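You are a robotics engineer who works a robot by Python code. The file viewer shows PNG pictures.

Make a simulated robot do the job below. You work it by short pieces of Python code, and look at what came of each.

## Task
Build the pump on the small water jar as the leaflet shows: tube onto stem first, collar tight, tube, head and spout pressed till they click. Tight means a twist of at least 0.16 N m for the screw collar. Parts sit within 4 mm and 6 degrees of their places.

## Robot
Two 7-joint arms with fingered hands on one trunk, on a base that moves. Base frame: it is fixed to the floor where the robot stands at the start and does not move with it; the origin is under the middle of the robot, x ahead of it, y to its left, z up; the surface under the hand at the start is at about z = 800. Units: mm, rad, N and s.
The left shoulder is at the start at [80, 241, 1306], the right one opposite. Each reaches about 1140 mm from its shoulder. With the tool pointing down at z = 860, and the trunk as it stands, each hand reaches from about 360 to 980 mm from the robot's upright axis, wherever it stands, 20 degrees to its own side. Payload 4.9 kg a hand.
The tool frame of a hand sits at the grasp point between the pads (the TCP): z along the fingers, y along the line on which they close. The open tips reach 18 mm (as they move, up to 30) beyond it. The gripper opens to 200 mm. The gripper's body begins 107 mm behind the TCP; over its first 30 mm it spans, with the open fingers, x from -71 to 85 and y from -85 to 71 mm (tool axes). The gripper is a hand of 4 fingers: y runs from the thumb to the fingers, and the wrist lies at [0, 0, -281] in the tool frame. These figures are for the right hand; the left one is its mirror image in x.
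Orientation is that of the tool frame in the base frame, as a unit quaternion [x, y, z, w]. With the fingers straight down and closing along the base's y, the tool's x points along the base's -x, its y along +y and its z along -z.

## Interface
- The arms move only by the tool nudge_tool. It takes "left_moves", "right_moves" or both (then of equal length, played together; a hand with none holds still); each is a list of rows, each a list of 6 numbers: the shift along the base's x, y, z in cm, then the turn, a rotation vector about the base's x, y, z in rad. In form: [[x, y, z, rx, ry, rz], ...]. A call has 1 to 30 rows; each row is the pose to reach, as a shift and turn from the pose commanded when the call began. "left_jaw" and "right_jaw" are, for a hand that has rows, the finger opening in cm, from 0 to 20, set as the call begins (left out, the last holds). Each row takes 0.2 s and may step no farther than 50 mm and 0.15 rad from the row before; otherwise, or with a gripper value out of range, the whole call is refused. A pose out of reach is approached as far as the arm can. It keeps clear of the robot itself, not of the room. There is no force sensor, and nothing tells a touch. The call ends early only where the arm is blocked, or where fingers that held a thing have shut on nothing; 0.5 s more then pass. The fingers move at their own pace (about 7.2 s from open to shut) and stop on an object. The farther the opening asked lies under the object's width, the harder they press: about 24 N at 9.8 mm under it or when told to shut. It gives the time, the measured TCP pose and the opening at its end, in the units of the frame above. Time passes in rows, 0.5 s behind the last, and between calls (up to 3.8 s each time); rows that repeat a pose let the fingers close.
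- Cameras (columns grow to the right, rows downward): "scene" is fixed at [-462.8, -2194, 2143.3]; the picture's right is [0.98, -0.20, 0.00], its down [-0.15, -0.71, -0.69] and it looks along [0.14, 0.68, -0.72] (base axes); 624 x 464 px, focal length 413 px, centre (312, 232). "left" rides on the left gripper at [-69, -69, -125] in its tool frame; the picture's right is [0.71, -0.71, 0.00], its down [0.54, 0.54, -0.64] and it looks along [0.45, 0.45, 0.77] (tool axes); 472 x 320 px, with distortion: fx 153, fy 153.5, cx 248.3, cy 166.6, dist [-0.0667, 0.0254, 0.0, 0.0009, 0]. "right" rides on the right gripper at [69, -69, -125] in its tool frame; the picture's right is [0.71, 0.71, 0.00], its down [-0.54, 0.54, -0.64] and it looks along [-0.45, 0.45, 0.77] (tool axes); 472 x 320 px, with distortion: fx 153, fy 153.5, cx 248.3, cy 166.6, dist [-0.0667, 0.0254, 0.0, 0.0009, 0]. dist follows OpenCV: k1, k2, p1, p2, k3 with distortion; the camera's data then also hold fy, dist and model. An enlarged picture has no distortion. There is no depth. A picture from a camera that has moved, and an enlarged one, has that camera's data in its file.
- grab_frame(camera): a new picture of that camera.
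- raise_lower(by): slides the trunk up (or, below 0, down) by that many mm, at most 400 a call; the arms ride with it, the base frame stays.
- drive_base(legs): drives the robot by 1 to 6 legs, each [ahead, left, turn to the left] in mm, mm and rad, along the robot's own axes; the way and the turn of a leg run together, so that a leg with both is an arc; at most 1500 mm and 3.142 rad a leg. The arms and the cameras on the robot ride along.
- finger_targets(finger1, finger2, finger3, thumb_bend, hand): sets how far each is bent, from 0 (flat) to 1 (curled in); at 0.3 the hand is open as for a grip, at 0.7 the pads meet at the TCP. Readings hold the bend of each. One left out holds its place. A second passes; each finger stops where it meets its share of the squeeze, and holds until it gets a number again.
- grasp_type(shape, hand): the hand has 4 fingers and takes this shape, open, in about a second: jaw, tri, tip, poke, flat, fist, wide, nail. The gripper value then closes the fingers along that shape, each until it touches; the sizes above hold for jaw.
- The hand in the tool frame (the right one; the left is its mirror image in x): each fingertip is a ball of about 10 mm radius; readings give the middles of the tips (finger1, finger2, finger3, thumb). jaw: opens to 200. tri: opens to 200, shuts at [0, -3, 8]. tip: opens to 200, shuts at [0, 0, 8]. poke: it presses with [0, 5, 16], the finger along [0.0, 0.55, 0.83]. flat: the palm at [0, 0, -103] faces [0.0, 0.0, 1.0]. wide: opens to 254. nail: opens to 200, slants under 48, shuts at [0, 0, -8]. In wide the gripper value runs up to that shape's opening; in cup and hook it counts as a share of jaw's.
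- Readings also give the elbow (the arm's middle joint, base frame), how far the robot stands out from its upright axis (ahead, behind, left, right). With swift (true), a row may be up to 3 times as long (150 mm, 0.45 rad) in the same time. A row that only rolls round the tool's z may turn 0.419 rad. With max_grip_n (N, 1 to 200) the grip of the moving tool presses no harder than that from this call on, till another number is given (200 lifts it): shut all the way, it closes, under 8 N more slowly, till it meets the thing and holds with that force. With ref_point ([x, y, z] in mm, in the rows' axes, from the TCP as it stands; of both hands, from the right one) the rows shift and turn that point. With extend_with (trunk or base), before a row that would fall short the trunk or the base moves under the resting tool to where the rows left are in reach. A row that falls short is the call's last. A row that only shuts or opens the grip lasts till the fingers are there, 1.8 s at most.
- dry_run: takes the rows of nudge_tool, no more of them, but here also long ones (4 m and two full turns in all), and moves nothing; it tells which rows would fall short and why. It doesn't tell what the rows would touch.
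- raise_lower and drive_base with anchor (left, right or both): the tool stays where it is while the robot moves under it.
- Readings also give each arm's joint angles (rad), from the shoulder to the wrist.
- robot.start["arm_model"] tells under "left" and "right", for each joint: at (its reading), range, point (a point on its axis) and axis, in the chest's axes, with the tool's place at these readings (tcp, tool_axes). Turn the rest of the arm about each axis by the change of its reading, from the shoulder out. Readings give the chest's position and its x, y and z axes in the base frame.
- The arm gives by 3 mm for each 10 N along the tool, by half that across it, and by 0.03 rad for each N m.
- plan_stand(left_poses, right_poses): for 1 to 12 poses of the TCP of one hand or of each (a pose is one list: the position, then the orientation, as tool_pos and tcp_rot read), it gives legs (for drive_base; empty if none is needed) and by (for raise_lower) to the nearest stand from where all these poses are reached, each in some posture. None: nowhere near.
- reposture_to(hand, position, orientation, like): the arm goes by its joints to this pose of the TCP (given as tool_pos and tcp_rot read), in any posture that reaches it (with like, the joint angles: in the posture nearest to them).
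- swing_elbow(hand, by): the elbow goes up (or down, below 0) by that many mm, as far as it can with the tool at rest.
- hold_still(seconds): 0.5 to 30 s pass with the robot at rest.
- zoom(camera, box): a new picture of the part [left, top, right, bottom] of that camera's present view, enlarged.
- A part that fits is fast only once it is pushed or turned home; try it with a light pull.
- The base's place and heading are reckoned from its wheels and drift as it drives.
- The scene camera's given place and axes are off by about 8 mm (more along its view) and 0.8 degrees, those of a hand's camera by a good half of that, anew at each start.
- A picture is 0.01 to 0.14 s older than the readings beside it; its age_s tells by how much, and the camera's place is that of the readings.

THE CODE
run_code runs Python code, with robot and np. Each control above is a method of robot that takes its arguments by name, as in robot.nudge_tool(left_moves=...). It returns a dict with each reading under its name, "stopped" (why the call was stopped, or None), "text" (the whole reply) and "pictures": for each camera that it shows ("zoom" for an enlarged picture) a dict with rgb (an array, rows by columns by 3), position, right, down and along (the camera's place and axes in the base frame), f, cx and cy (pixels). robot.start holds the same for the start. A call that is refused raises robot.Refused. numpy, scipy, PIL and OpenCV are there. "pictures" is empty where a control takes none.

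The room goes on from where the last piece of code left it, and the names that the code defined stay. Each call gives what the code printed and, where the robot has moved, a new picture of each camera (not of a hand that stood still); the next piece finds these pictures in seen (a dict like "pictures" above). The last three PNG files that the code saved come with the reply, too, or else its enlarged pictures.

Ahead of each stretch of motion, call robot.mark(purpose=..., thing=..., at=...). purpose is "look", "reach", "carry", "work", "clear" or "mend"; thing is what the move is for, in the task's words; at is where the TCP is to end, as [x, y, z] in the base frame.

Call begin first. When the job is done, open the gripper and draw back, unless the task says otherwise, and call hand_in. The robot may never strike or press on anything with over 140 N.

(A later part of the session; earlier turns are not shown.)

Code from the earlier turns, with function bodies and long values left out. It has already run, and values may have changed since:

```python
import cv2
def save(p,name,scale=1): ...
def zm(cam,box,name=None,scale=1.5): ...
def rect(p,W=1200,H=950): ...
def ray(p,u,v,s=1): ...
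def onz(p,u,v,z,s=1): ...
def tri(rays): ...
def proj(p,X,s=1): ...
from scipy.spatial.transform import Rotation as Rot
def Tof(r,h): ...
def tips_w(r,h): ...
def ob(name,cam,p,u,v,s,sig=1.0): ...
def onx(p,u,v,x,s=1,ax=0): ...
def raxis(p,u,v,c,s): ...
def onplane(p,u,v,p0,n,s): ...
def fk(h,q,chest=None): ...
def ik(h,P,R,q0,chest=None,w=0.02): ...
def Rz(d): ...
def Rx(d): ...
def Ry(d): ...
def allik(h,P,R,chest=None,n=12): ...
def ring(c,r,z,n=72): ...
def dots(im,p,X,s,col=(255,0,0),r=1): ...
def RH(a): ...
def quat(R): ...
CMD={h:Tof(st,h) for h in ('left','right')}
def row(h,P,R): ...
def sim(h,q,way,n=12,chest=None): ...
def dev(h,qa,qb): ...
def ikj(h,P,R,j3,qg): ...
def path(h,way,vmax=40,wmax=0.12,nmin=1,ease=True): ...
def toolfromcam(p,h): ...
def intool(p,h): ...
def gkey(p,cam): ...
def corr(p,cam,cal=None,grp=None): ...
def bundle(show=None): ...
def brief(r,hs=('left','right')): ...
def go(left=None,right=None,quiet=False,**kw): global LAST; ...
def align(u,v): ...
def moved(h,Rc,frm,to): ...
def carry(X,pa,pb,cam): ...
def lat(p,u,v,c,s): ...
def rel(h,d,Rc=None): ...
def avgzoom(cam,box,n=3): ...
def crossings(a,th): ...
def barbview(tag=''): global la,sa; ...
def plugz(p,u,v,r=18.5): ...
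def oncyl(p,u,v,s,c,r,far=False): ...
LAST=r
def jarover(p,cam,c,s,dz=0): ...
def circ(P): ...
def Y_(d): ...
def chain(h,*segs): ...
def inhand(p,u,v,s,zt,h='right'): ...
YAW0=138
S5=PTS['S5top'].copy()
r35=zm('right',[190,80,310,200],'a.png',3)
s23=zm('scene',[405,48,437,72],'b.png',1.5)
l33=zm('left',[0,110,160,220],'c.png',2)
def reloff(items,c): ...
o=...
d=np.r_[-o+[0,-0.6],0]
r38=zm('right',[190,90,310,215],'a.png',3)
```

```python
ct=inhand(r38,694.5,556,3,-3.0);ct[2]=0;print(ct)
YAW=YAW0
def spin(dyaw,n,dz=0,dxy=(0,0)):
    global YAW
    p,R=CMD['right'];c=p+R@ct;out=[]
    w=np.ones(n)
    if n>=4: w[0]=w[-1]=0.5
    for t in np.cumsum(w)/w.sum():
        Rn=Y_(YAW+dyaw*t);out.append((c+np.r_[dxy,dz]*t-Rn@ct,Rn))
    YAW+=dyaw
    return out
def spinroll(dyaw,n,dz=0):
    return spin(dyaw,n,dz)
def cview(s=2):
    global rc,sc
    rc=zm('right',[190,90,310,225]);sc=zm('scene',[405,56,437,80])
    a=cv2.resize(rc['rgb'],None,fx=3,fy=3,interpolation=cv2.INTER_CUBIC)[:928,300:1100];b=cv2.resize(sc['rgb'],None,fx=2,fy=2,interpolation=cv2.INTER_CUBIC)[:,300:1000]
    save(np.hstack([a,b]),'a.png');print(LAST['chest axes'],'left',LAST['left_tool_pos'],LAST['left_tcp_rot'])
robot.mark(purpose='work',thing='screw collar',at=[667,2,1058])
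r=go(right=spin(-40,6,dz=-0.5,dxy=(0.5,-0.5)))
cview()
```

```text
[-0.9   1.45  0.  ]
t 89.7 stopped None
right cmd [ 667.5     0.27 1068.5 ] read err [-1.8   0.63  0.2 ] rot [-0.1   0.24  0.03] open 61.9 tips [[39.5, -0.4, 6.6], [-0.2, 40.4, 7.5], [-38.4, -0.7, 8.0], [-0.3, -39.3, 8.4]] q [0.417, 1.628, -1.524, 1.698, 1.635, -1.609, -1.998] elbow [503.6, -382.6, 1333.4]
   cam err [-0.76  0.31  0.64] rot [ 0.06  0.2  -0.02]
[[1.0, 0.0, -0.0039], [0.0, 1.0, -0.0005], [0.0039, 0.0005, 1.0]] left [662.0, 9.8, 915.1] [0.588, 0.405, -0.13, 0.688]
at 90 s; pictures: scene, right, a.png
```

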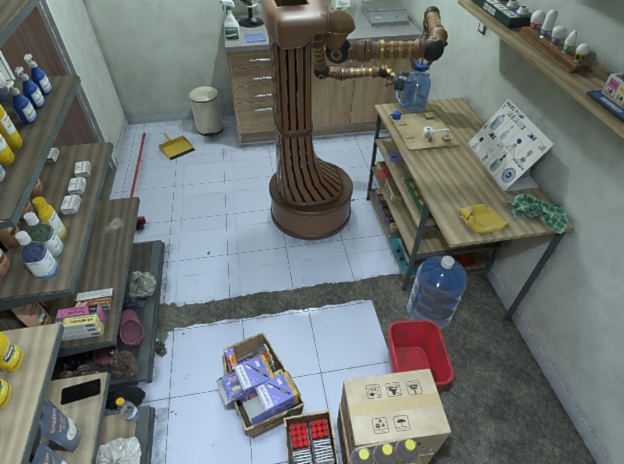

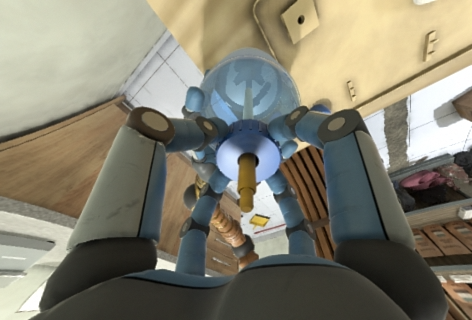

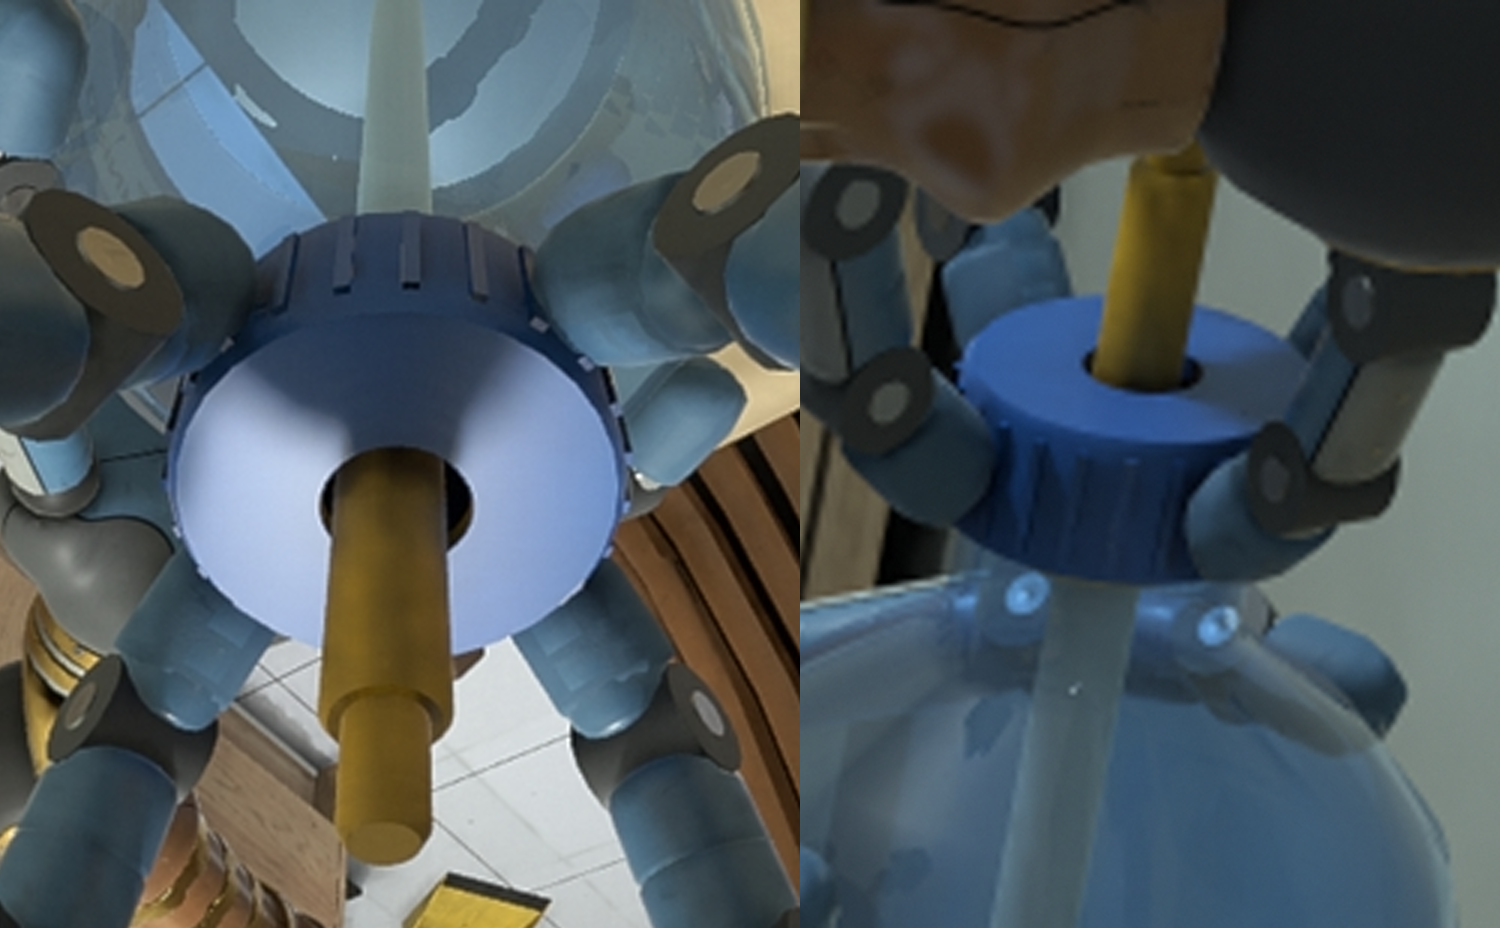

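```python
r=go(right=spin(-45,7,dz=-7))
cview()
```

```text
t 91.6 stopped None
right cmd [ 666.56   -0.63 1061.5 ] read err [-1.46  1.53  2.7 ] rot [-0.05 -0.15  0.08] open 61.1 tips [[40.2, 0.2, 8.3], [1.4, 40.2, 8.1], [-38.4, -0.7, 8.0], [-0.3, -39.3, 8.4]] q [0.419, 1.634, -1.543, 1.705, 1.63, -1.59, -1.208] elbow [505.9, -382.4, 1335.4]
   cam err [-2.28  0.29  3.49] rot [-0.07  0.02  0.12]
[[1.0, -0.0001, -0.0039], [0.0001, 1.0, -0.0004], [0.0039, 0.0004, 1.0]] left [662.1, 8.0, 914.9] [0.589, 0.406, -0.13, 0.687]
at 92 s; pictures: scene, right, a.png
```

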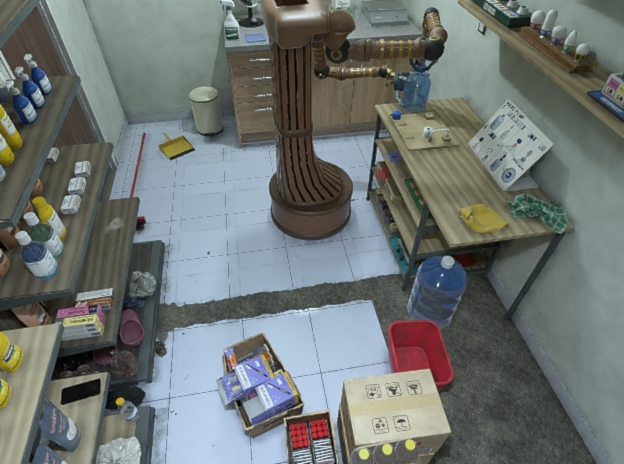

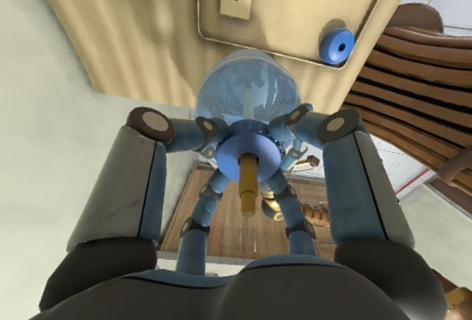

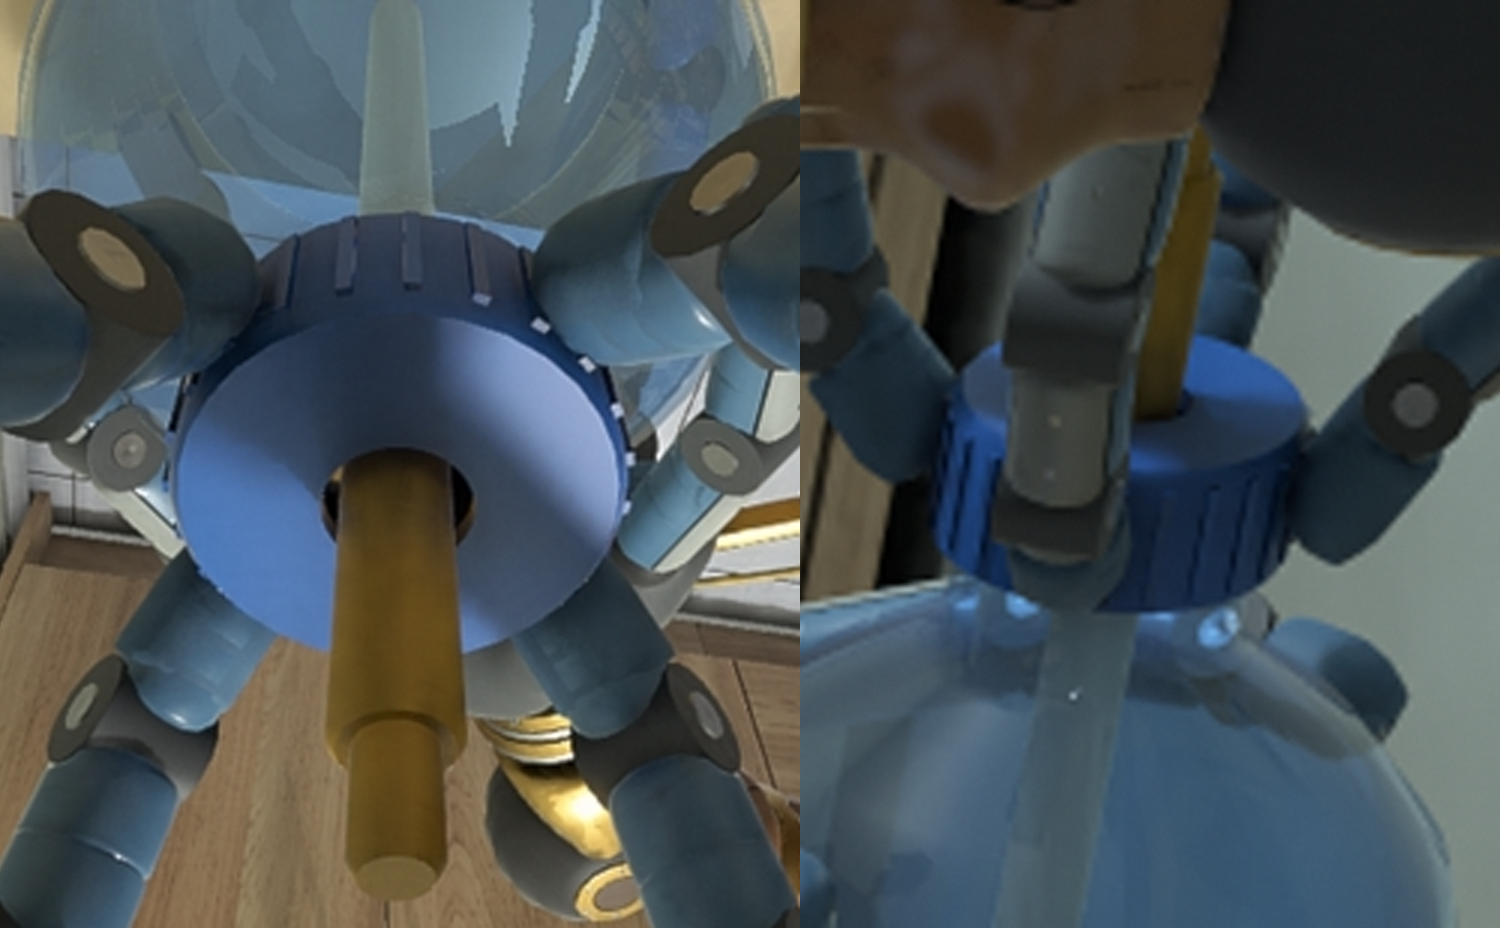

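```python
def turn(dyaw,dz=0,rate=13,**kw):
    global YAW
    y0=YAW
    try:
        return go(right=spin(dyaw,int(np.ceil(abs(dyaw)/rate))+1,dz=dz),**kw)
    except robot.Refused as ex:
        print('refused',ex);YAW=y0
        return go(right=spin(dyaw,int(np.ceil(abs(dyaw)/8.3))+1,dz=dz),**kw)
rc0=rc
r=turn(-115,dz=-1)
cview()
```

```text
t 94.1 stopped None
right cmd [ 664.24    1.07 1060.5 ] read err [-0.34 -1.07  2.4 ] rot [ 0.02 -0.41 -0.16] open 61.1 tips [[40.2, 0.2, 8.3], [1.4, 40.2, 8.1], [-38.4, -0.7, 8.0], [-0.3, -39.3, 8.4]] q [0.421, 1.682, -1.588, 1.714, 1.67, -1.536, 0.806] elbow [505.7, -383.6, 1354.5]
   cam err [-1.5  -1.22  3.27] rot [ 0.01 -0.35 -0.08]
[[1.0, -0.0001, -0.0036], [0.0001, 1.0, -0.0003], [0.0036, 0.0003, 1.0]] left [660.7, 8.4, 915.4] [0.588, 0.403, -0.129, 0.69]
at 94 s; pictures: scene, right, a.png
```

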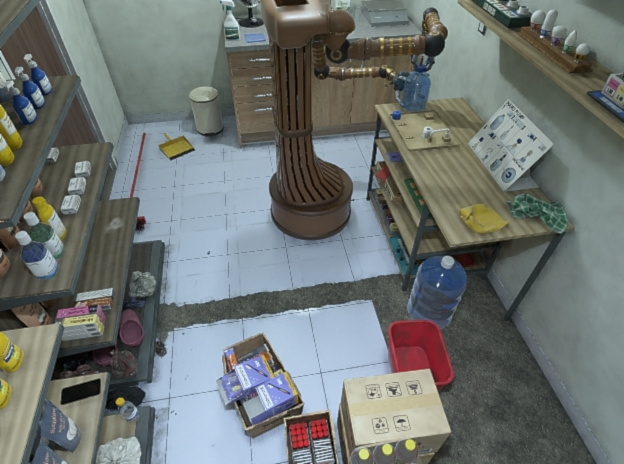

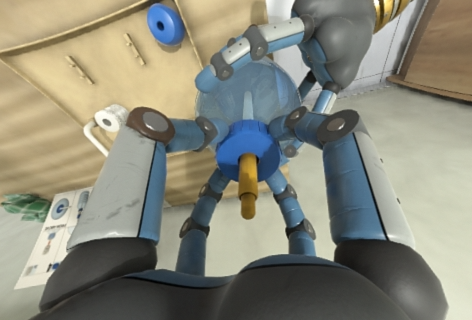

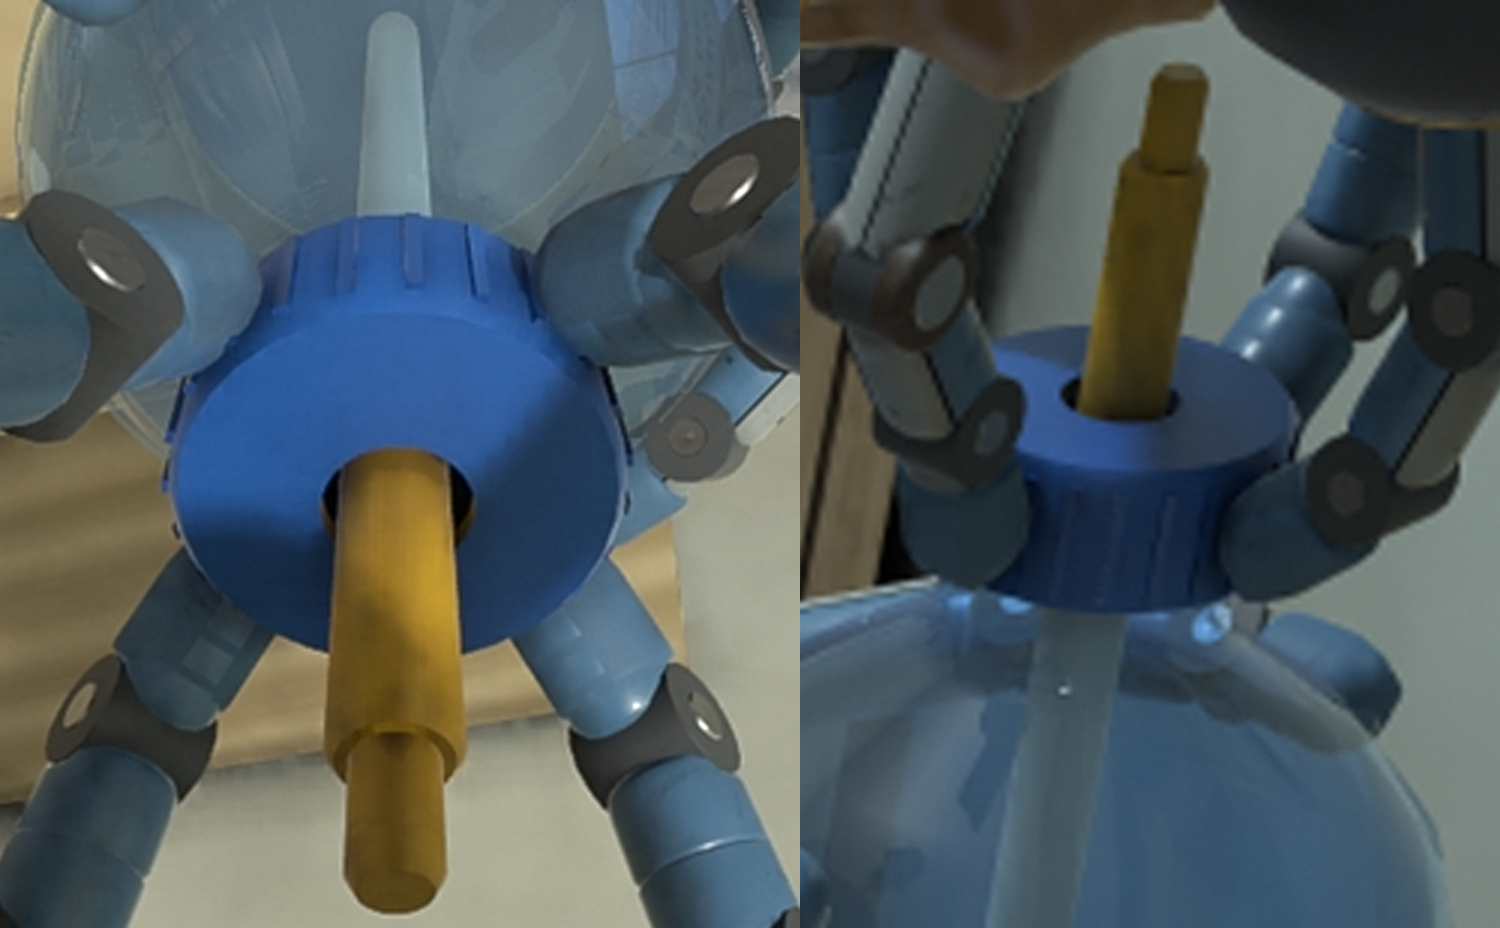

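```python
ct=ct*0.25
r=go(right=spin(-112,9,dz=-1.2,dxy=(1.6,-1.0)))
cview()
print([l for l in LAST['text'].split('\n') if 'allow' in l])
```

```text
t 96.4 stopped None
right cmd [ 666.45    0.43 1059.3 ] read err [-2.35  0.97  1.8 ] rot [-0.11 -0.01 -0.04] open 61.4 tips [[40.2, 0.2, 8.3], [-0.3, 41.0, 6.9], [-38.4, -0.7, 8.0], [-0.3, -39.3, 8.4]] q [0.412, 1.752, -1.662, 1.705, 1.735, -1.457, 2.744] elbow [499.1, -381.1, 1385.9]
   cam err [-1.77  0.27  2.97] rot [-0.16 -0.04 -0.07]
[[1.0, 0.0, -0.0036], [0.0, 1.0, -0.0004], [0.0036, 0.0004, 1.0]] left [661.6, 9.2, 914.3] [0.588, 0.407, -0.129, 0.687]
["right joints allow a turn about the tool's z of: [0.349, -5.76]"]
at 96 s; pictures: scene, right, a.png
```

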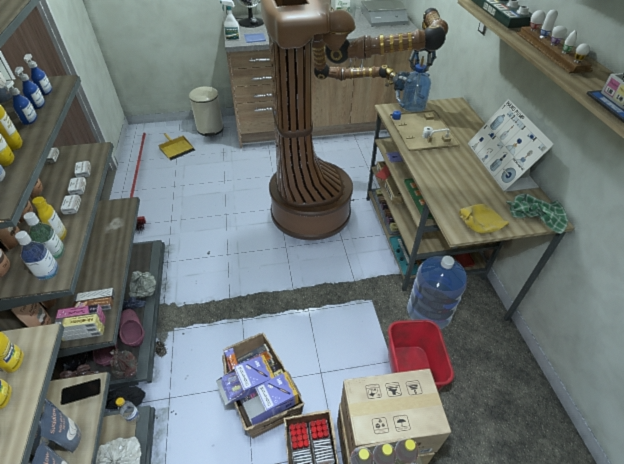

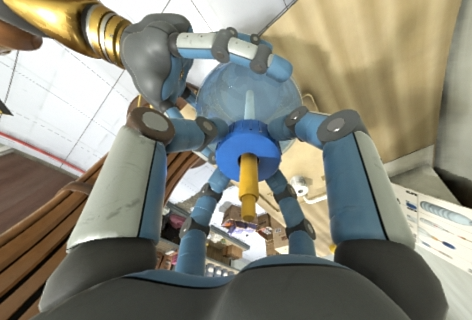

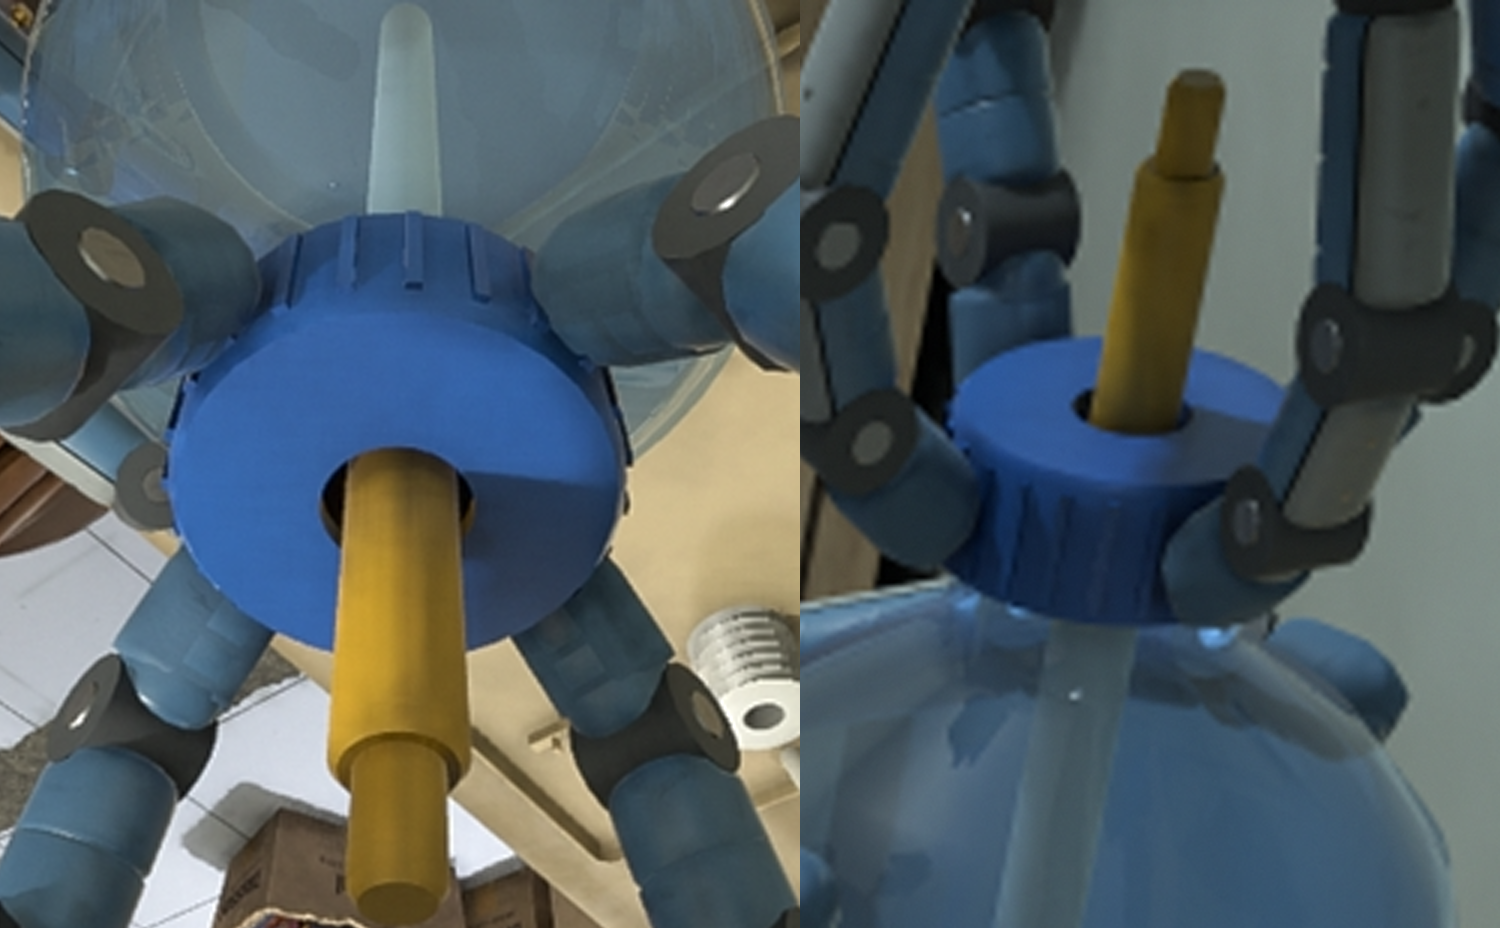

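```python
def regrip(toyaw,z,force):
    global YAW,ct
    p=CMD['right'][0].copy();p[2]=z
    rows=[(p,Y_(YAW))]*3
    n=int(np.ceil(abs(toyaw-YAW)/22.5))+1;w=np.ones(n);w[0]=w[-1]=.5
    rows+=[(p,Y_(YAW+(toyaw-YAW)*t)) for t in np.cumsum(w)/w.sum()]
    y0=YAW
    # give the turn as an unwrapped rotation vector
    ys=[0,0,0]+list((toyaw-y0)*np.cumsum(w)/w.sum())
    d=(p-CMD['right'][0])/10
    global LAST
    r=robot.nudge_tool(right_moves=[[*map(float,d),0,0,float(np.radians(y))] for y in ys],right_jaw=8.0)
    LAST=r;CMD['right']=rows[-1];YAW=toyaw;brief(r,['right'])
    assert not r['stopped']
    save(zm('right',[190,90,310,230]),'b.png',2)
    go(right=[CMD['right']]*2,right_jaw=4,max_grip_n=force)
robot.mark(purpose='work',thing='screw collar',at=[666,1,1057])
regrip(140,1060.5,14)
cview()
```

```text
t 100.8 stopped None
right cmd [ 666.45    0.43 1060.5 ] read err [-2.85  0.17  0.5 ] rot [-0.14  0.29 -0.13] open 80.0 tips [[49.4, 0.0, 8.4], [0.1, 50.2, 8.7], [-49.7, -0.4, 8.2], [-0.3, -49.2, 7.9]] q [0.415, 1.618, -1.527, 1.702, 1.623, -1.611, -2.726] elbow [504.3, -383.6, 1326.3]
   cam err [-2.21  0.59  1.49] rot [-0.2   0.21  0.09]
t 102.3 stopped None
right cmd [ 666.45    0.43 1060.5 ] read err [-2.45  1.87  0.4 ] rot [-0.07  0.15 -0.24] open 59.3 tips [[39.1, -0.4, 7.6], [0.0, 39.0, 8.5], [-38.8, 0.1, 8.0], [-0.1, -39.0, 8.0]] q [0.415, 1.618, -1.527, 1.702, 1.621, -1.609, -2.721] elbow [504.3, -383.6, 1326.3]
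   cam err [-1.19 -0.13  0.59] rot [-0.18  0.27 -0.23]
[[1.0, 0.0, -0.0039], [0.0, 1.0, -0.0005], [0.0039, 0.0005, 1.0]] left [662.0, 9.1, 915.2] [0.587, 0.406, -0.129, 0.689]
at 102 s; pictures: scene, right, b.png, a.png
```

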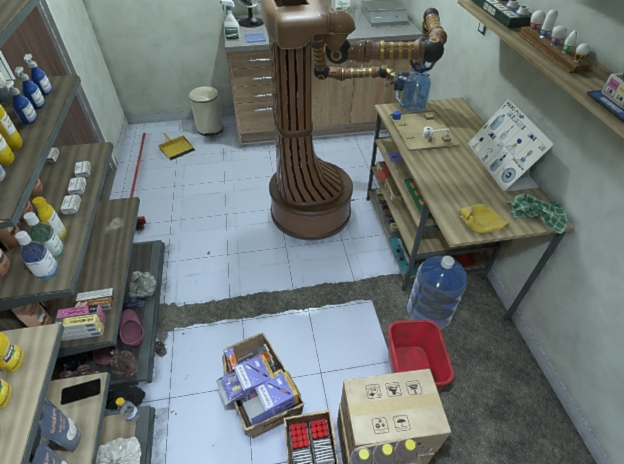

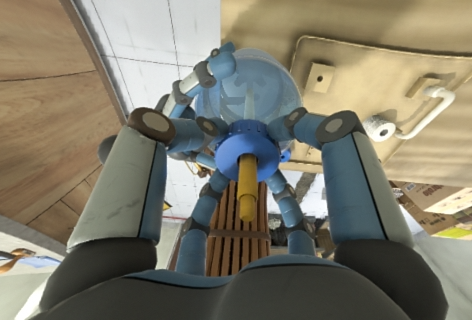

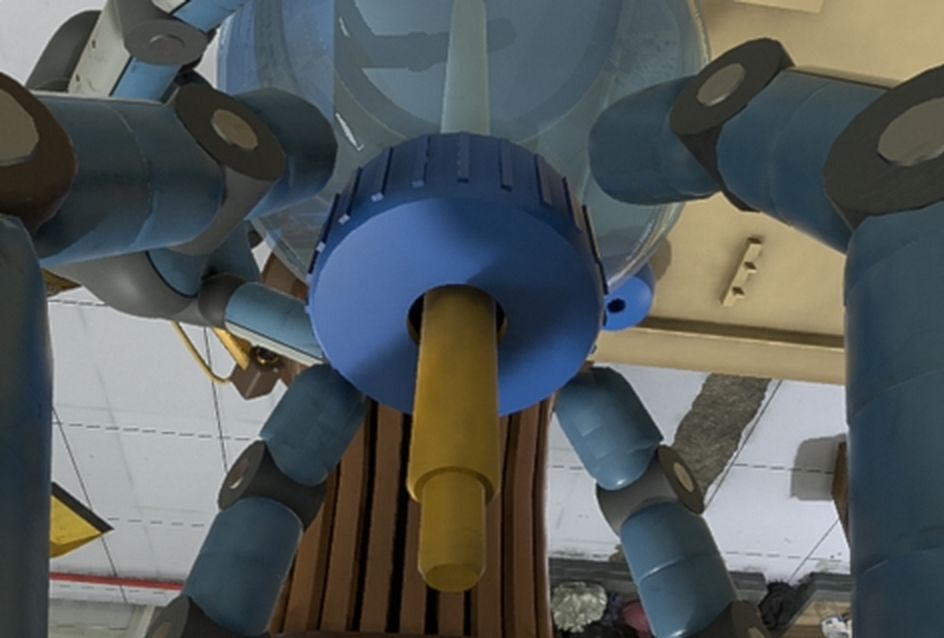

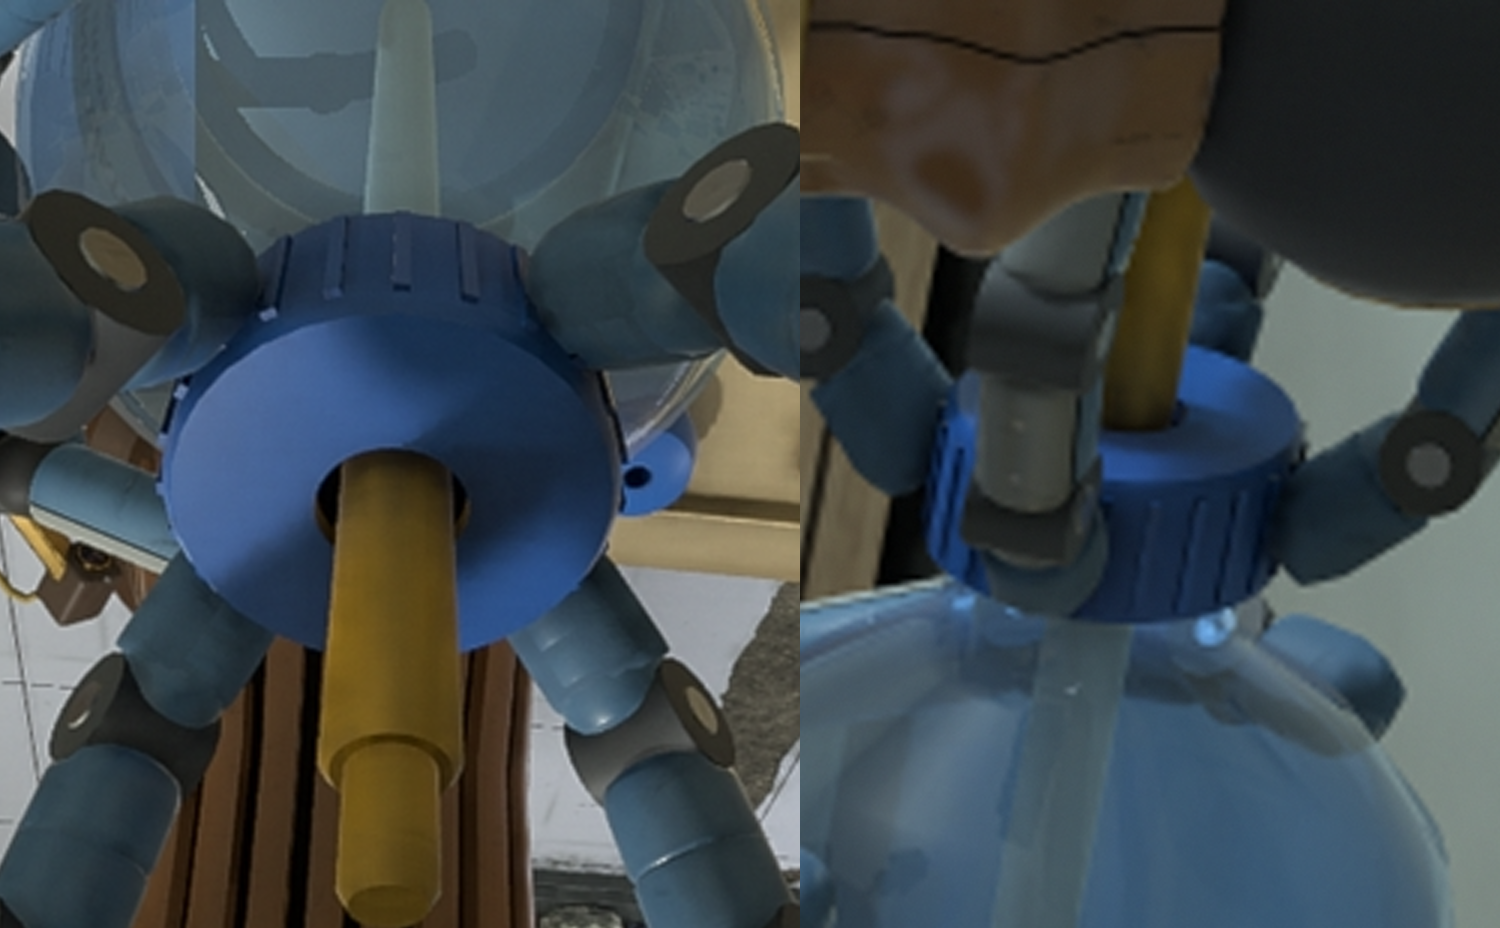

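```python
ct=np.zeros(3)
r=go(right=spin(-160,11,dz=-2.6),max_grip_n=9)
cview()
```

```text
t 105.0 stopped None
right cmd [ 666.45    0.43 1057.9 ] read err [-2.35  1.17  1.3 ] rot [-0.27 -0.19 -0.15] open 59.9 tips [[39.1, -0.4, 7.6], [0.1, 38.7, 6.0], [-38.8, 0.1, 8.0], [-0.1, -39.0, 8.0]] q [0.417, 1.66, -1.576, 1.709, 1.648, -1.553, 0.073] elbow [503.9, -383.5, 1343.9]
   cam err [-2.3  -1.45  2.96] rot [-0.23 -0.28 -0.3 ]
[[1.0, 0.0, -0.0037], [0.0, 1.0, -0.0005], [0.0037, 0.0005, 1.0]] left [661.9, 8.8, 914.3] [0.588, 0.405, -0.13, 0.688]
at 105 s; pictures: scene, right, a.png
```

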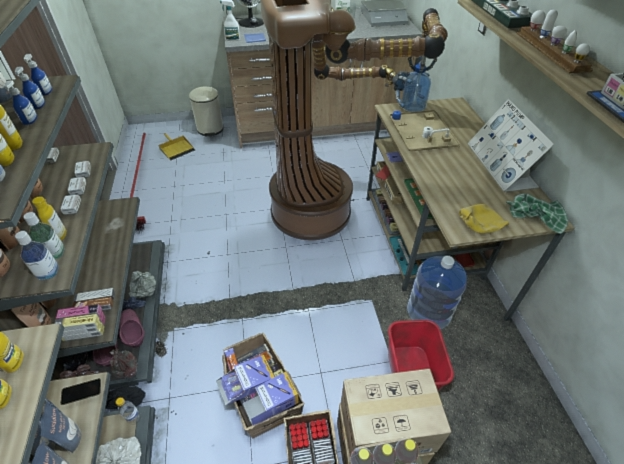

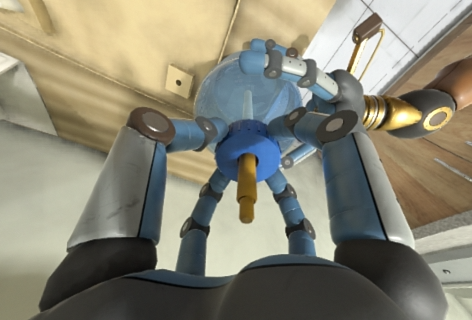

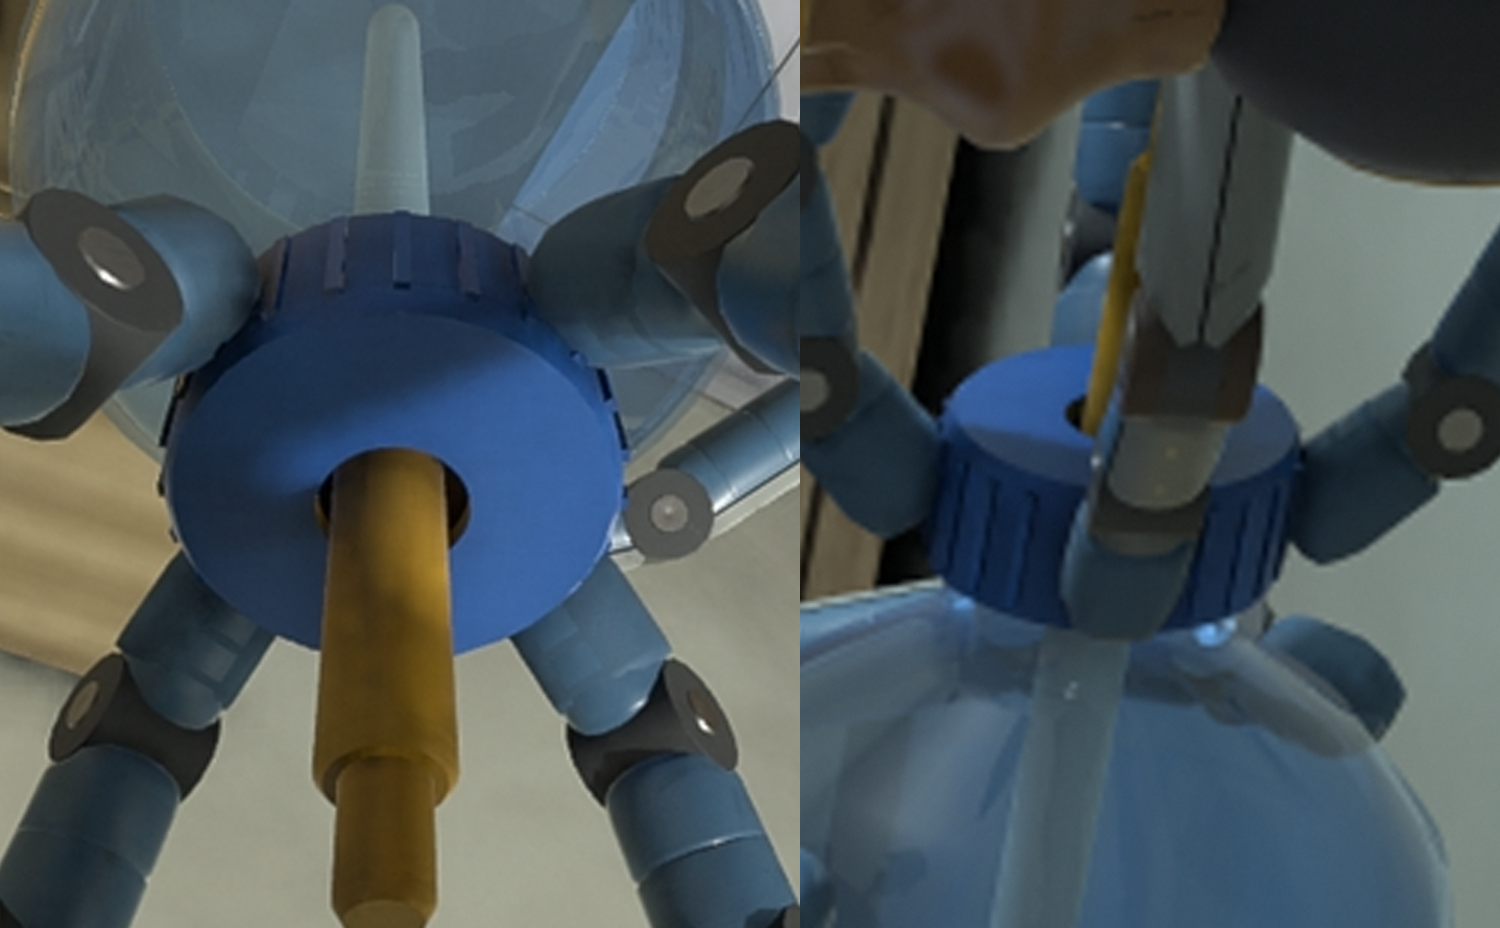

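```python
r=go(right=spin(-85,7,dz=-1.0))
cview()
```

```text
t 106.9 stopped None
right cmd [ 666.45    0.43 1056.9 ] read err [-1.75  0.57  0.7 ] rot [-0.16  0.02 -0.02] open 59.9 tips [[39.1, -0.4, 7.6], [0.1, 38.7, 6.0], [-38.8, 0.1, 8.0], [-0.1, -39.0, 8.0]] q [0.415, 1.698, -1.614, 1.705, 1.686, -1.511, 1.545] elbow [502.4, -383.2, 1359.6]
   cam err [-2.26 -0.42  1.27] rot [-0.1  -0.14 -0.07]
[[1.0, 0.0, -0.0037], [0.0, 1.0, -0.0003], [0.0037, 0.0003, 1.0]] left [661.9, 8.9, 914.3] [0.588, 0.406, -0.129, 0.688]
at 107 s; pictures: scene, right, a.png
```

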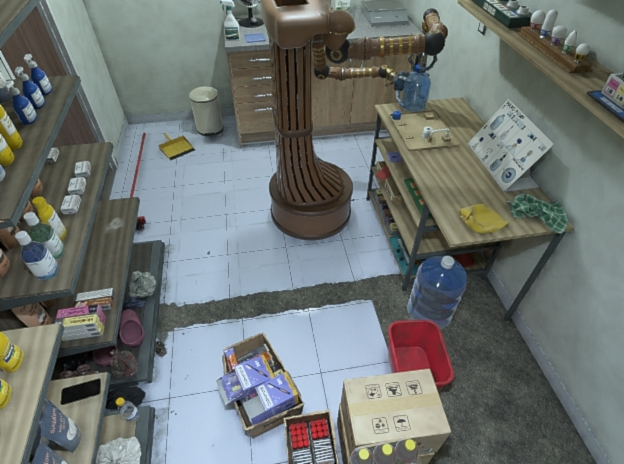

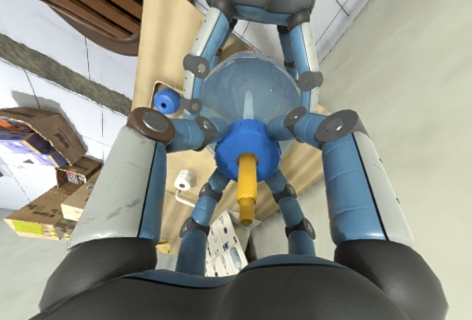

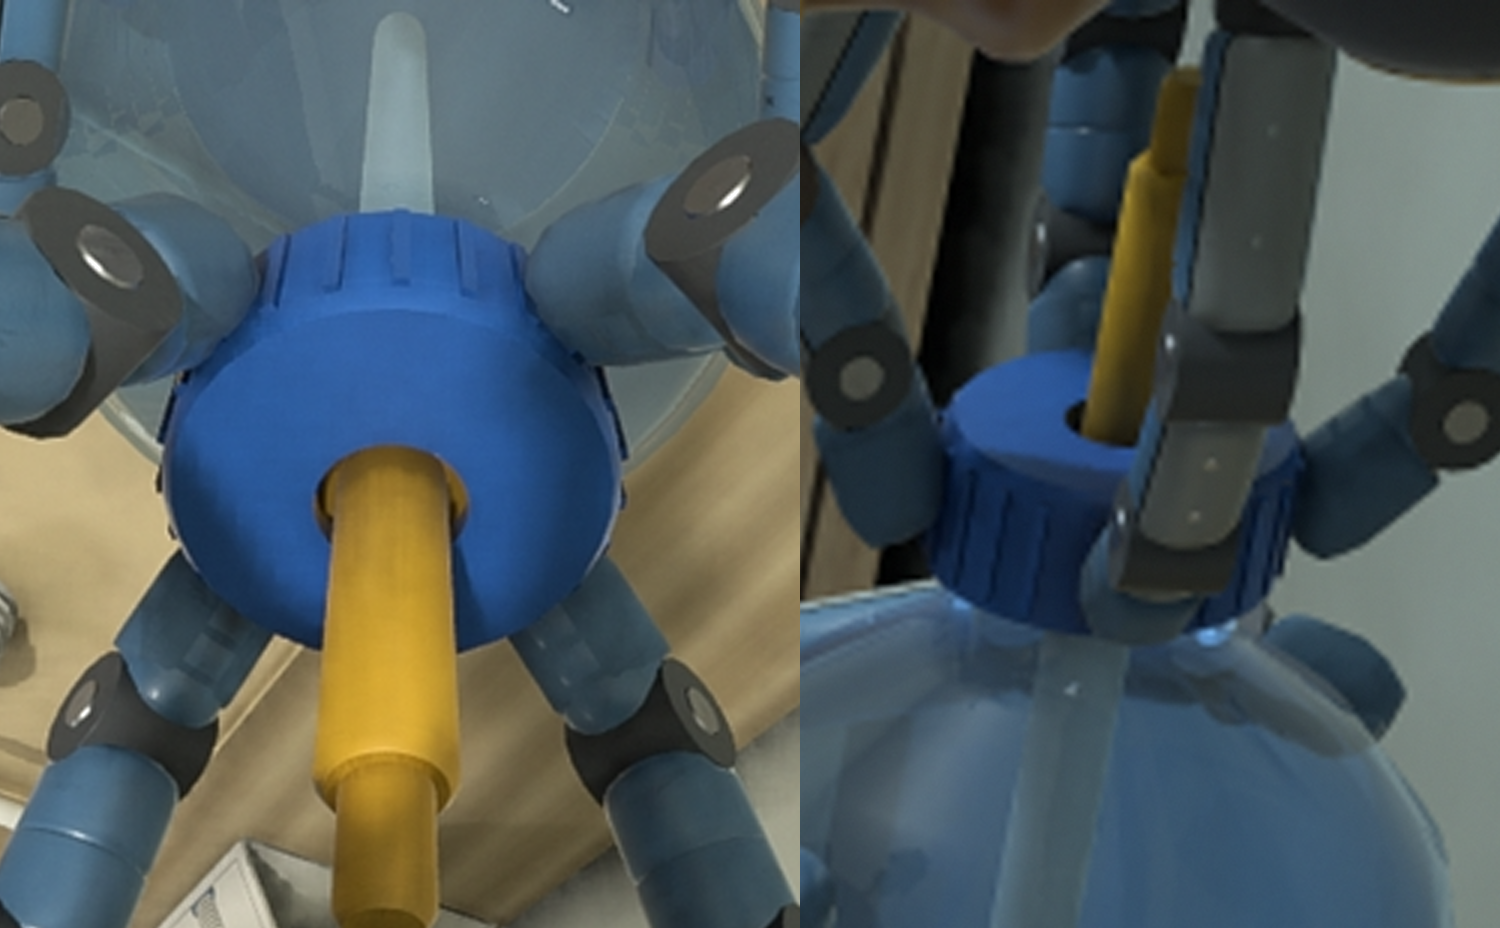

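```python
r=go(right=spin(-72,7,dz=-1.1))
cview()
```

```text
t 108.8 stopped None
right cmd [ 666.45    0.43 1055.8 ] read err [-2.55 -0.33  0.7 ] rot [-0.    0.11 -0.36] open 60.2 tips [[39.1, -0.4, 7.6], [-0.7, 39.1, 6.3], [-39.5, -1.6, 8.5], [-0.1, -39.0, 8.0]] q [0.414, 1.744, -1.66, 1.703, 1.73, -1.461, 2.798] elbow [502.5, -380.3, 1379.4]
   cam err [-2.13  0.67  2.83] rot [-0.12  0.07 -0.41]
[[1.0, 0.0, -0.0036], [0.0, 1.0, -0.0004], [0.0036, 0.0004, 1.0]] left [661.9, 9.0, 914.3] [0.588, 0.406, -0.129, 0.688]
at 109 s; pictures: scene, right, a.png
```

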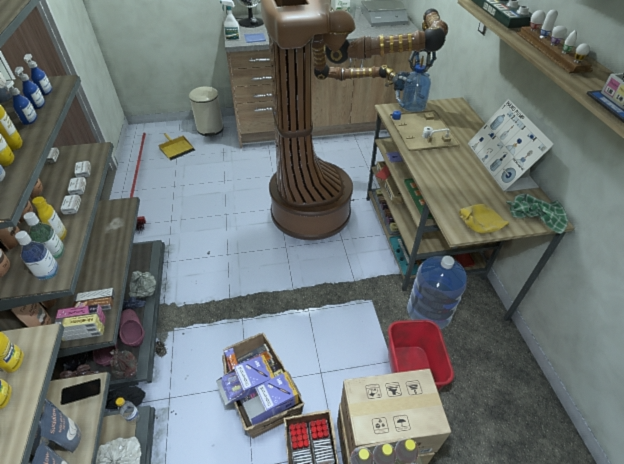

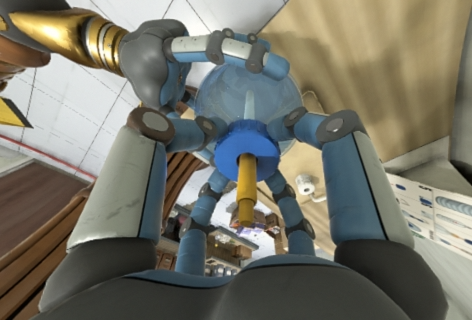

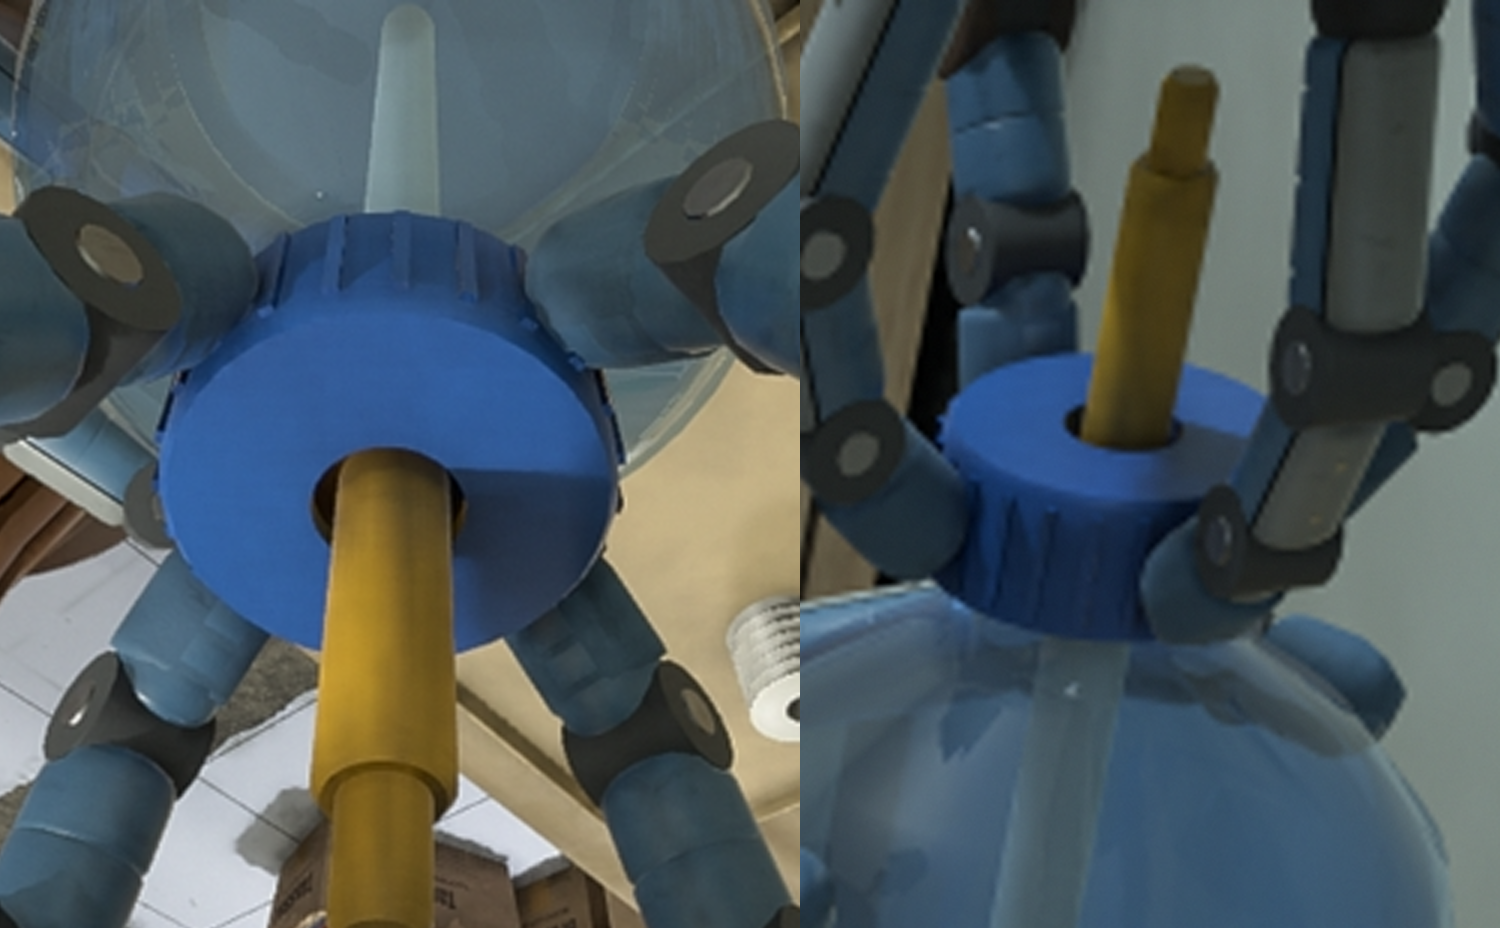

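```python
def yawerr():
    R=Tof(LAST,'right')[1];a=np.degrees(Rot.from_matrix(R@CMD['right'][1].T).as_rotvec()[2])
    _,Ra=toolfromcam(robot.grab_frame(camera='right')['pictures']['right'],'right')
    return (a+np.degrees(Rot.from_matrix(Ra@CMD['right'][1].T).as_rotvec()[2]))/2
regrip(135,1056.3,10)
cview();rcA=rc
for i in range(3):
    r=go(right=spin(-45,4,dz=-0.6))
    e=yawerr();print('yaw',YAW,'err',e)
    if e>0.12: break
cview()
save(np.hstack([rcA['rgb'][:,100:370],rc['rgb'][:,100:370]]),'b.png',3)
```

```text
t 114.1 stopped None
right cmd [ 666.45    0.43 1056.3 ] read err [-2.25  1.07 -0.5 ] rot [-0.26 -0.02  0.18] open 78.7 tips [[50.2, -1.7, 7.8], [-0.1, 50.4, 9.1], [-49.7, 0.1, 8.5], [-0.4, -48.3, 7.6]] q [0.415, 1.611, -1.532, 1.705, 1.611, -1.607, -2.637] elbow [506.4, -382.6, 1321.8]
   cam err [-2.34  0.03  1.68] rot [-0.32  0.05  0.03]
t 115.6 stopped None
right cmd [ 666.45    0.43 1056.3 ] read err [-2.15  1.57 -0.7 ] rot [-0.15 -0.06 -0.28] open 59.2 tips [[39.7, -0.1, 8.0], [-0.5, 39.7, 8.7], [-39.8, -0.4, 8.6], [-0.2, -39.5, 8.2]] q [0.415, 1.611, -1.532, 1.707, 1.609, -1.606, -2.632] elbow [505.0, -384.6, 1321.0]
   cam err [-1.91  2.16  0.31] rot [-0.14 -0.06 -0.23]
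[[1.0, 0.0, -0.0038], [0.0, 1.0, -0.0005], [0.0038, 0.0005, 1.0]] left [662.1, 9.1, 914.2] [0.587, 0.406, -0.129, 0.688]
t 117.8 stopped None
right cmd [ 666.45    0.43 1055.7 ] read err [-2.35  1.37  0.  ] rot [-0.08 -0.24  0.08] open 58.8 tips [[39.7, -0.1, 8.0], [-1.0, 40.3, 9.1], [-40.1, 0.1, 9.3], [-0.2, -39.5, 8.2]] q [0.417, 1.621, -1.545, 1.71, 1.616, -1.588, -1.848] elbow [503.0, -384.6, 1330.0]
   cam err [-1.97  0.79  0.78] rot [-0.08 -0.18  0.18]
yaw 90 err 0.12973665882284624
[[1.0, 0.0, -0.0041], [0.0, 1.0, -0.0006], [0.0041, 0.0006, 1.0]] left [662.0, 9.0, 914.3] [0.587, 0.405, -0.131, 0.689]
at 118 s; pictures: scene, right, a.png, b.png
```

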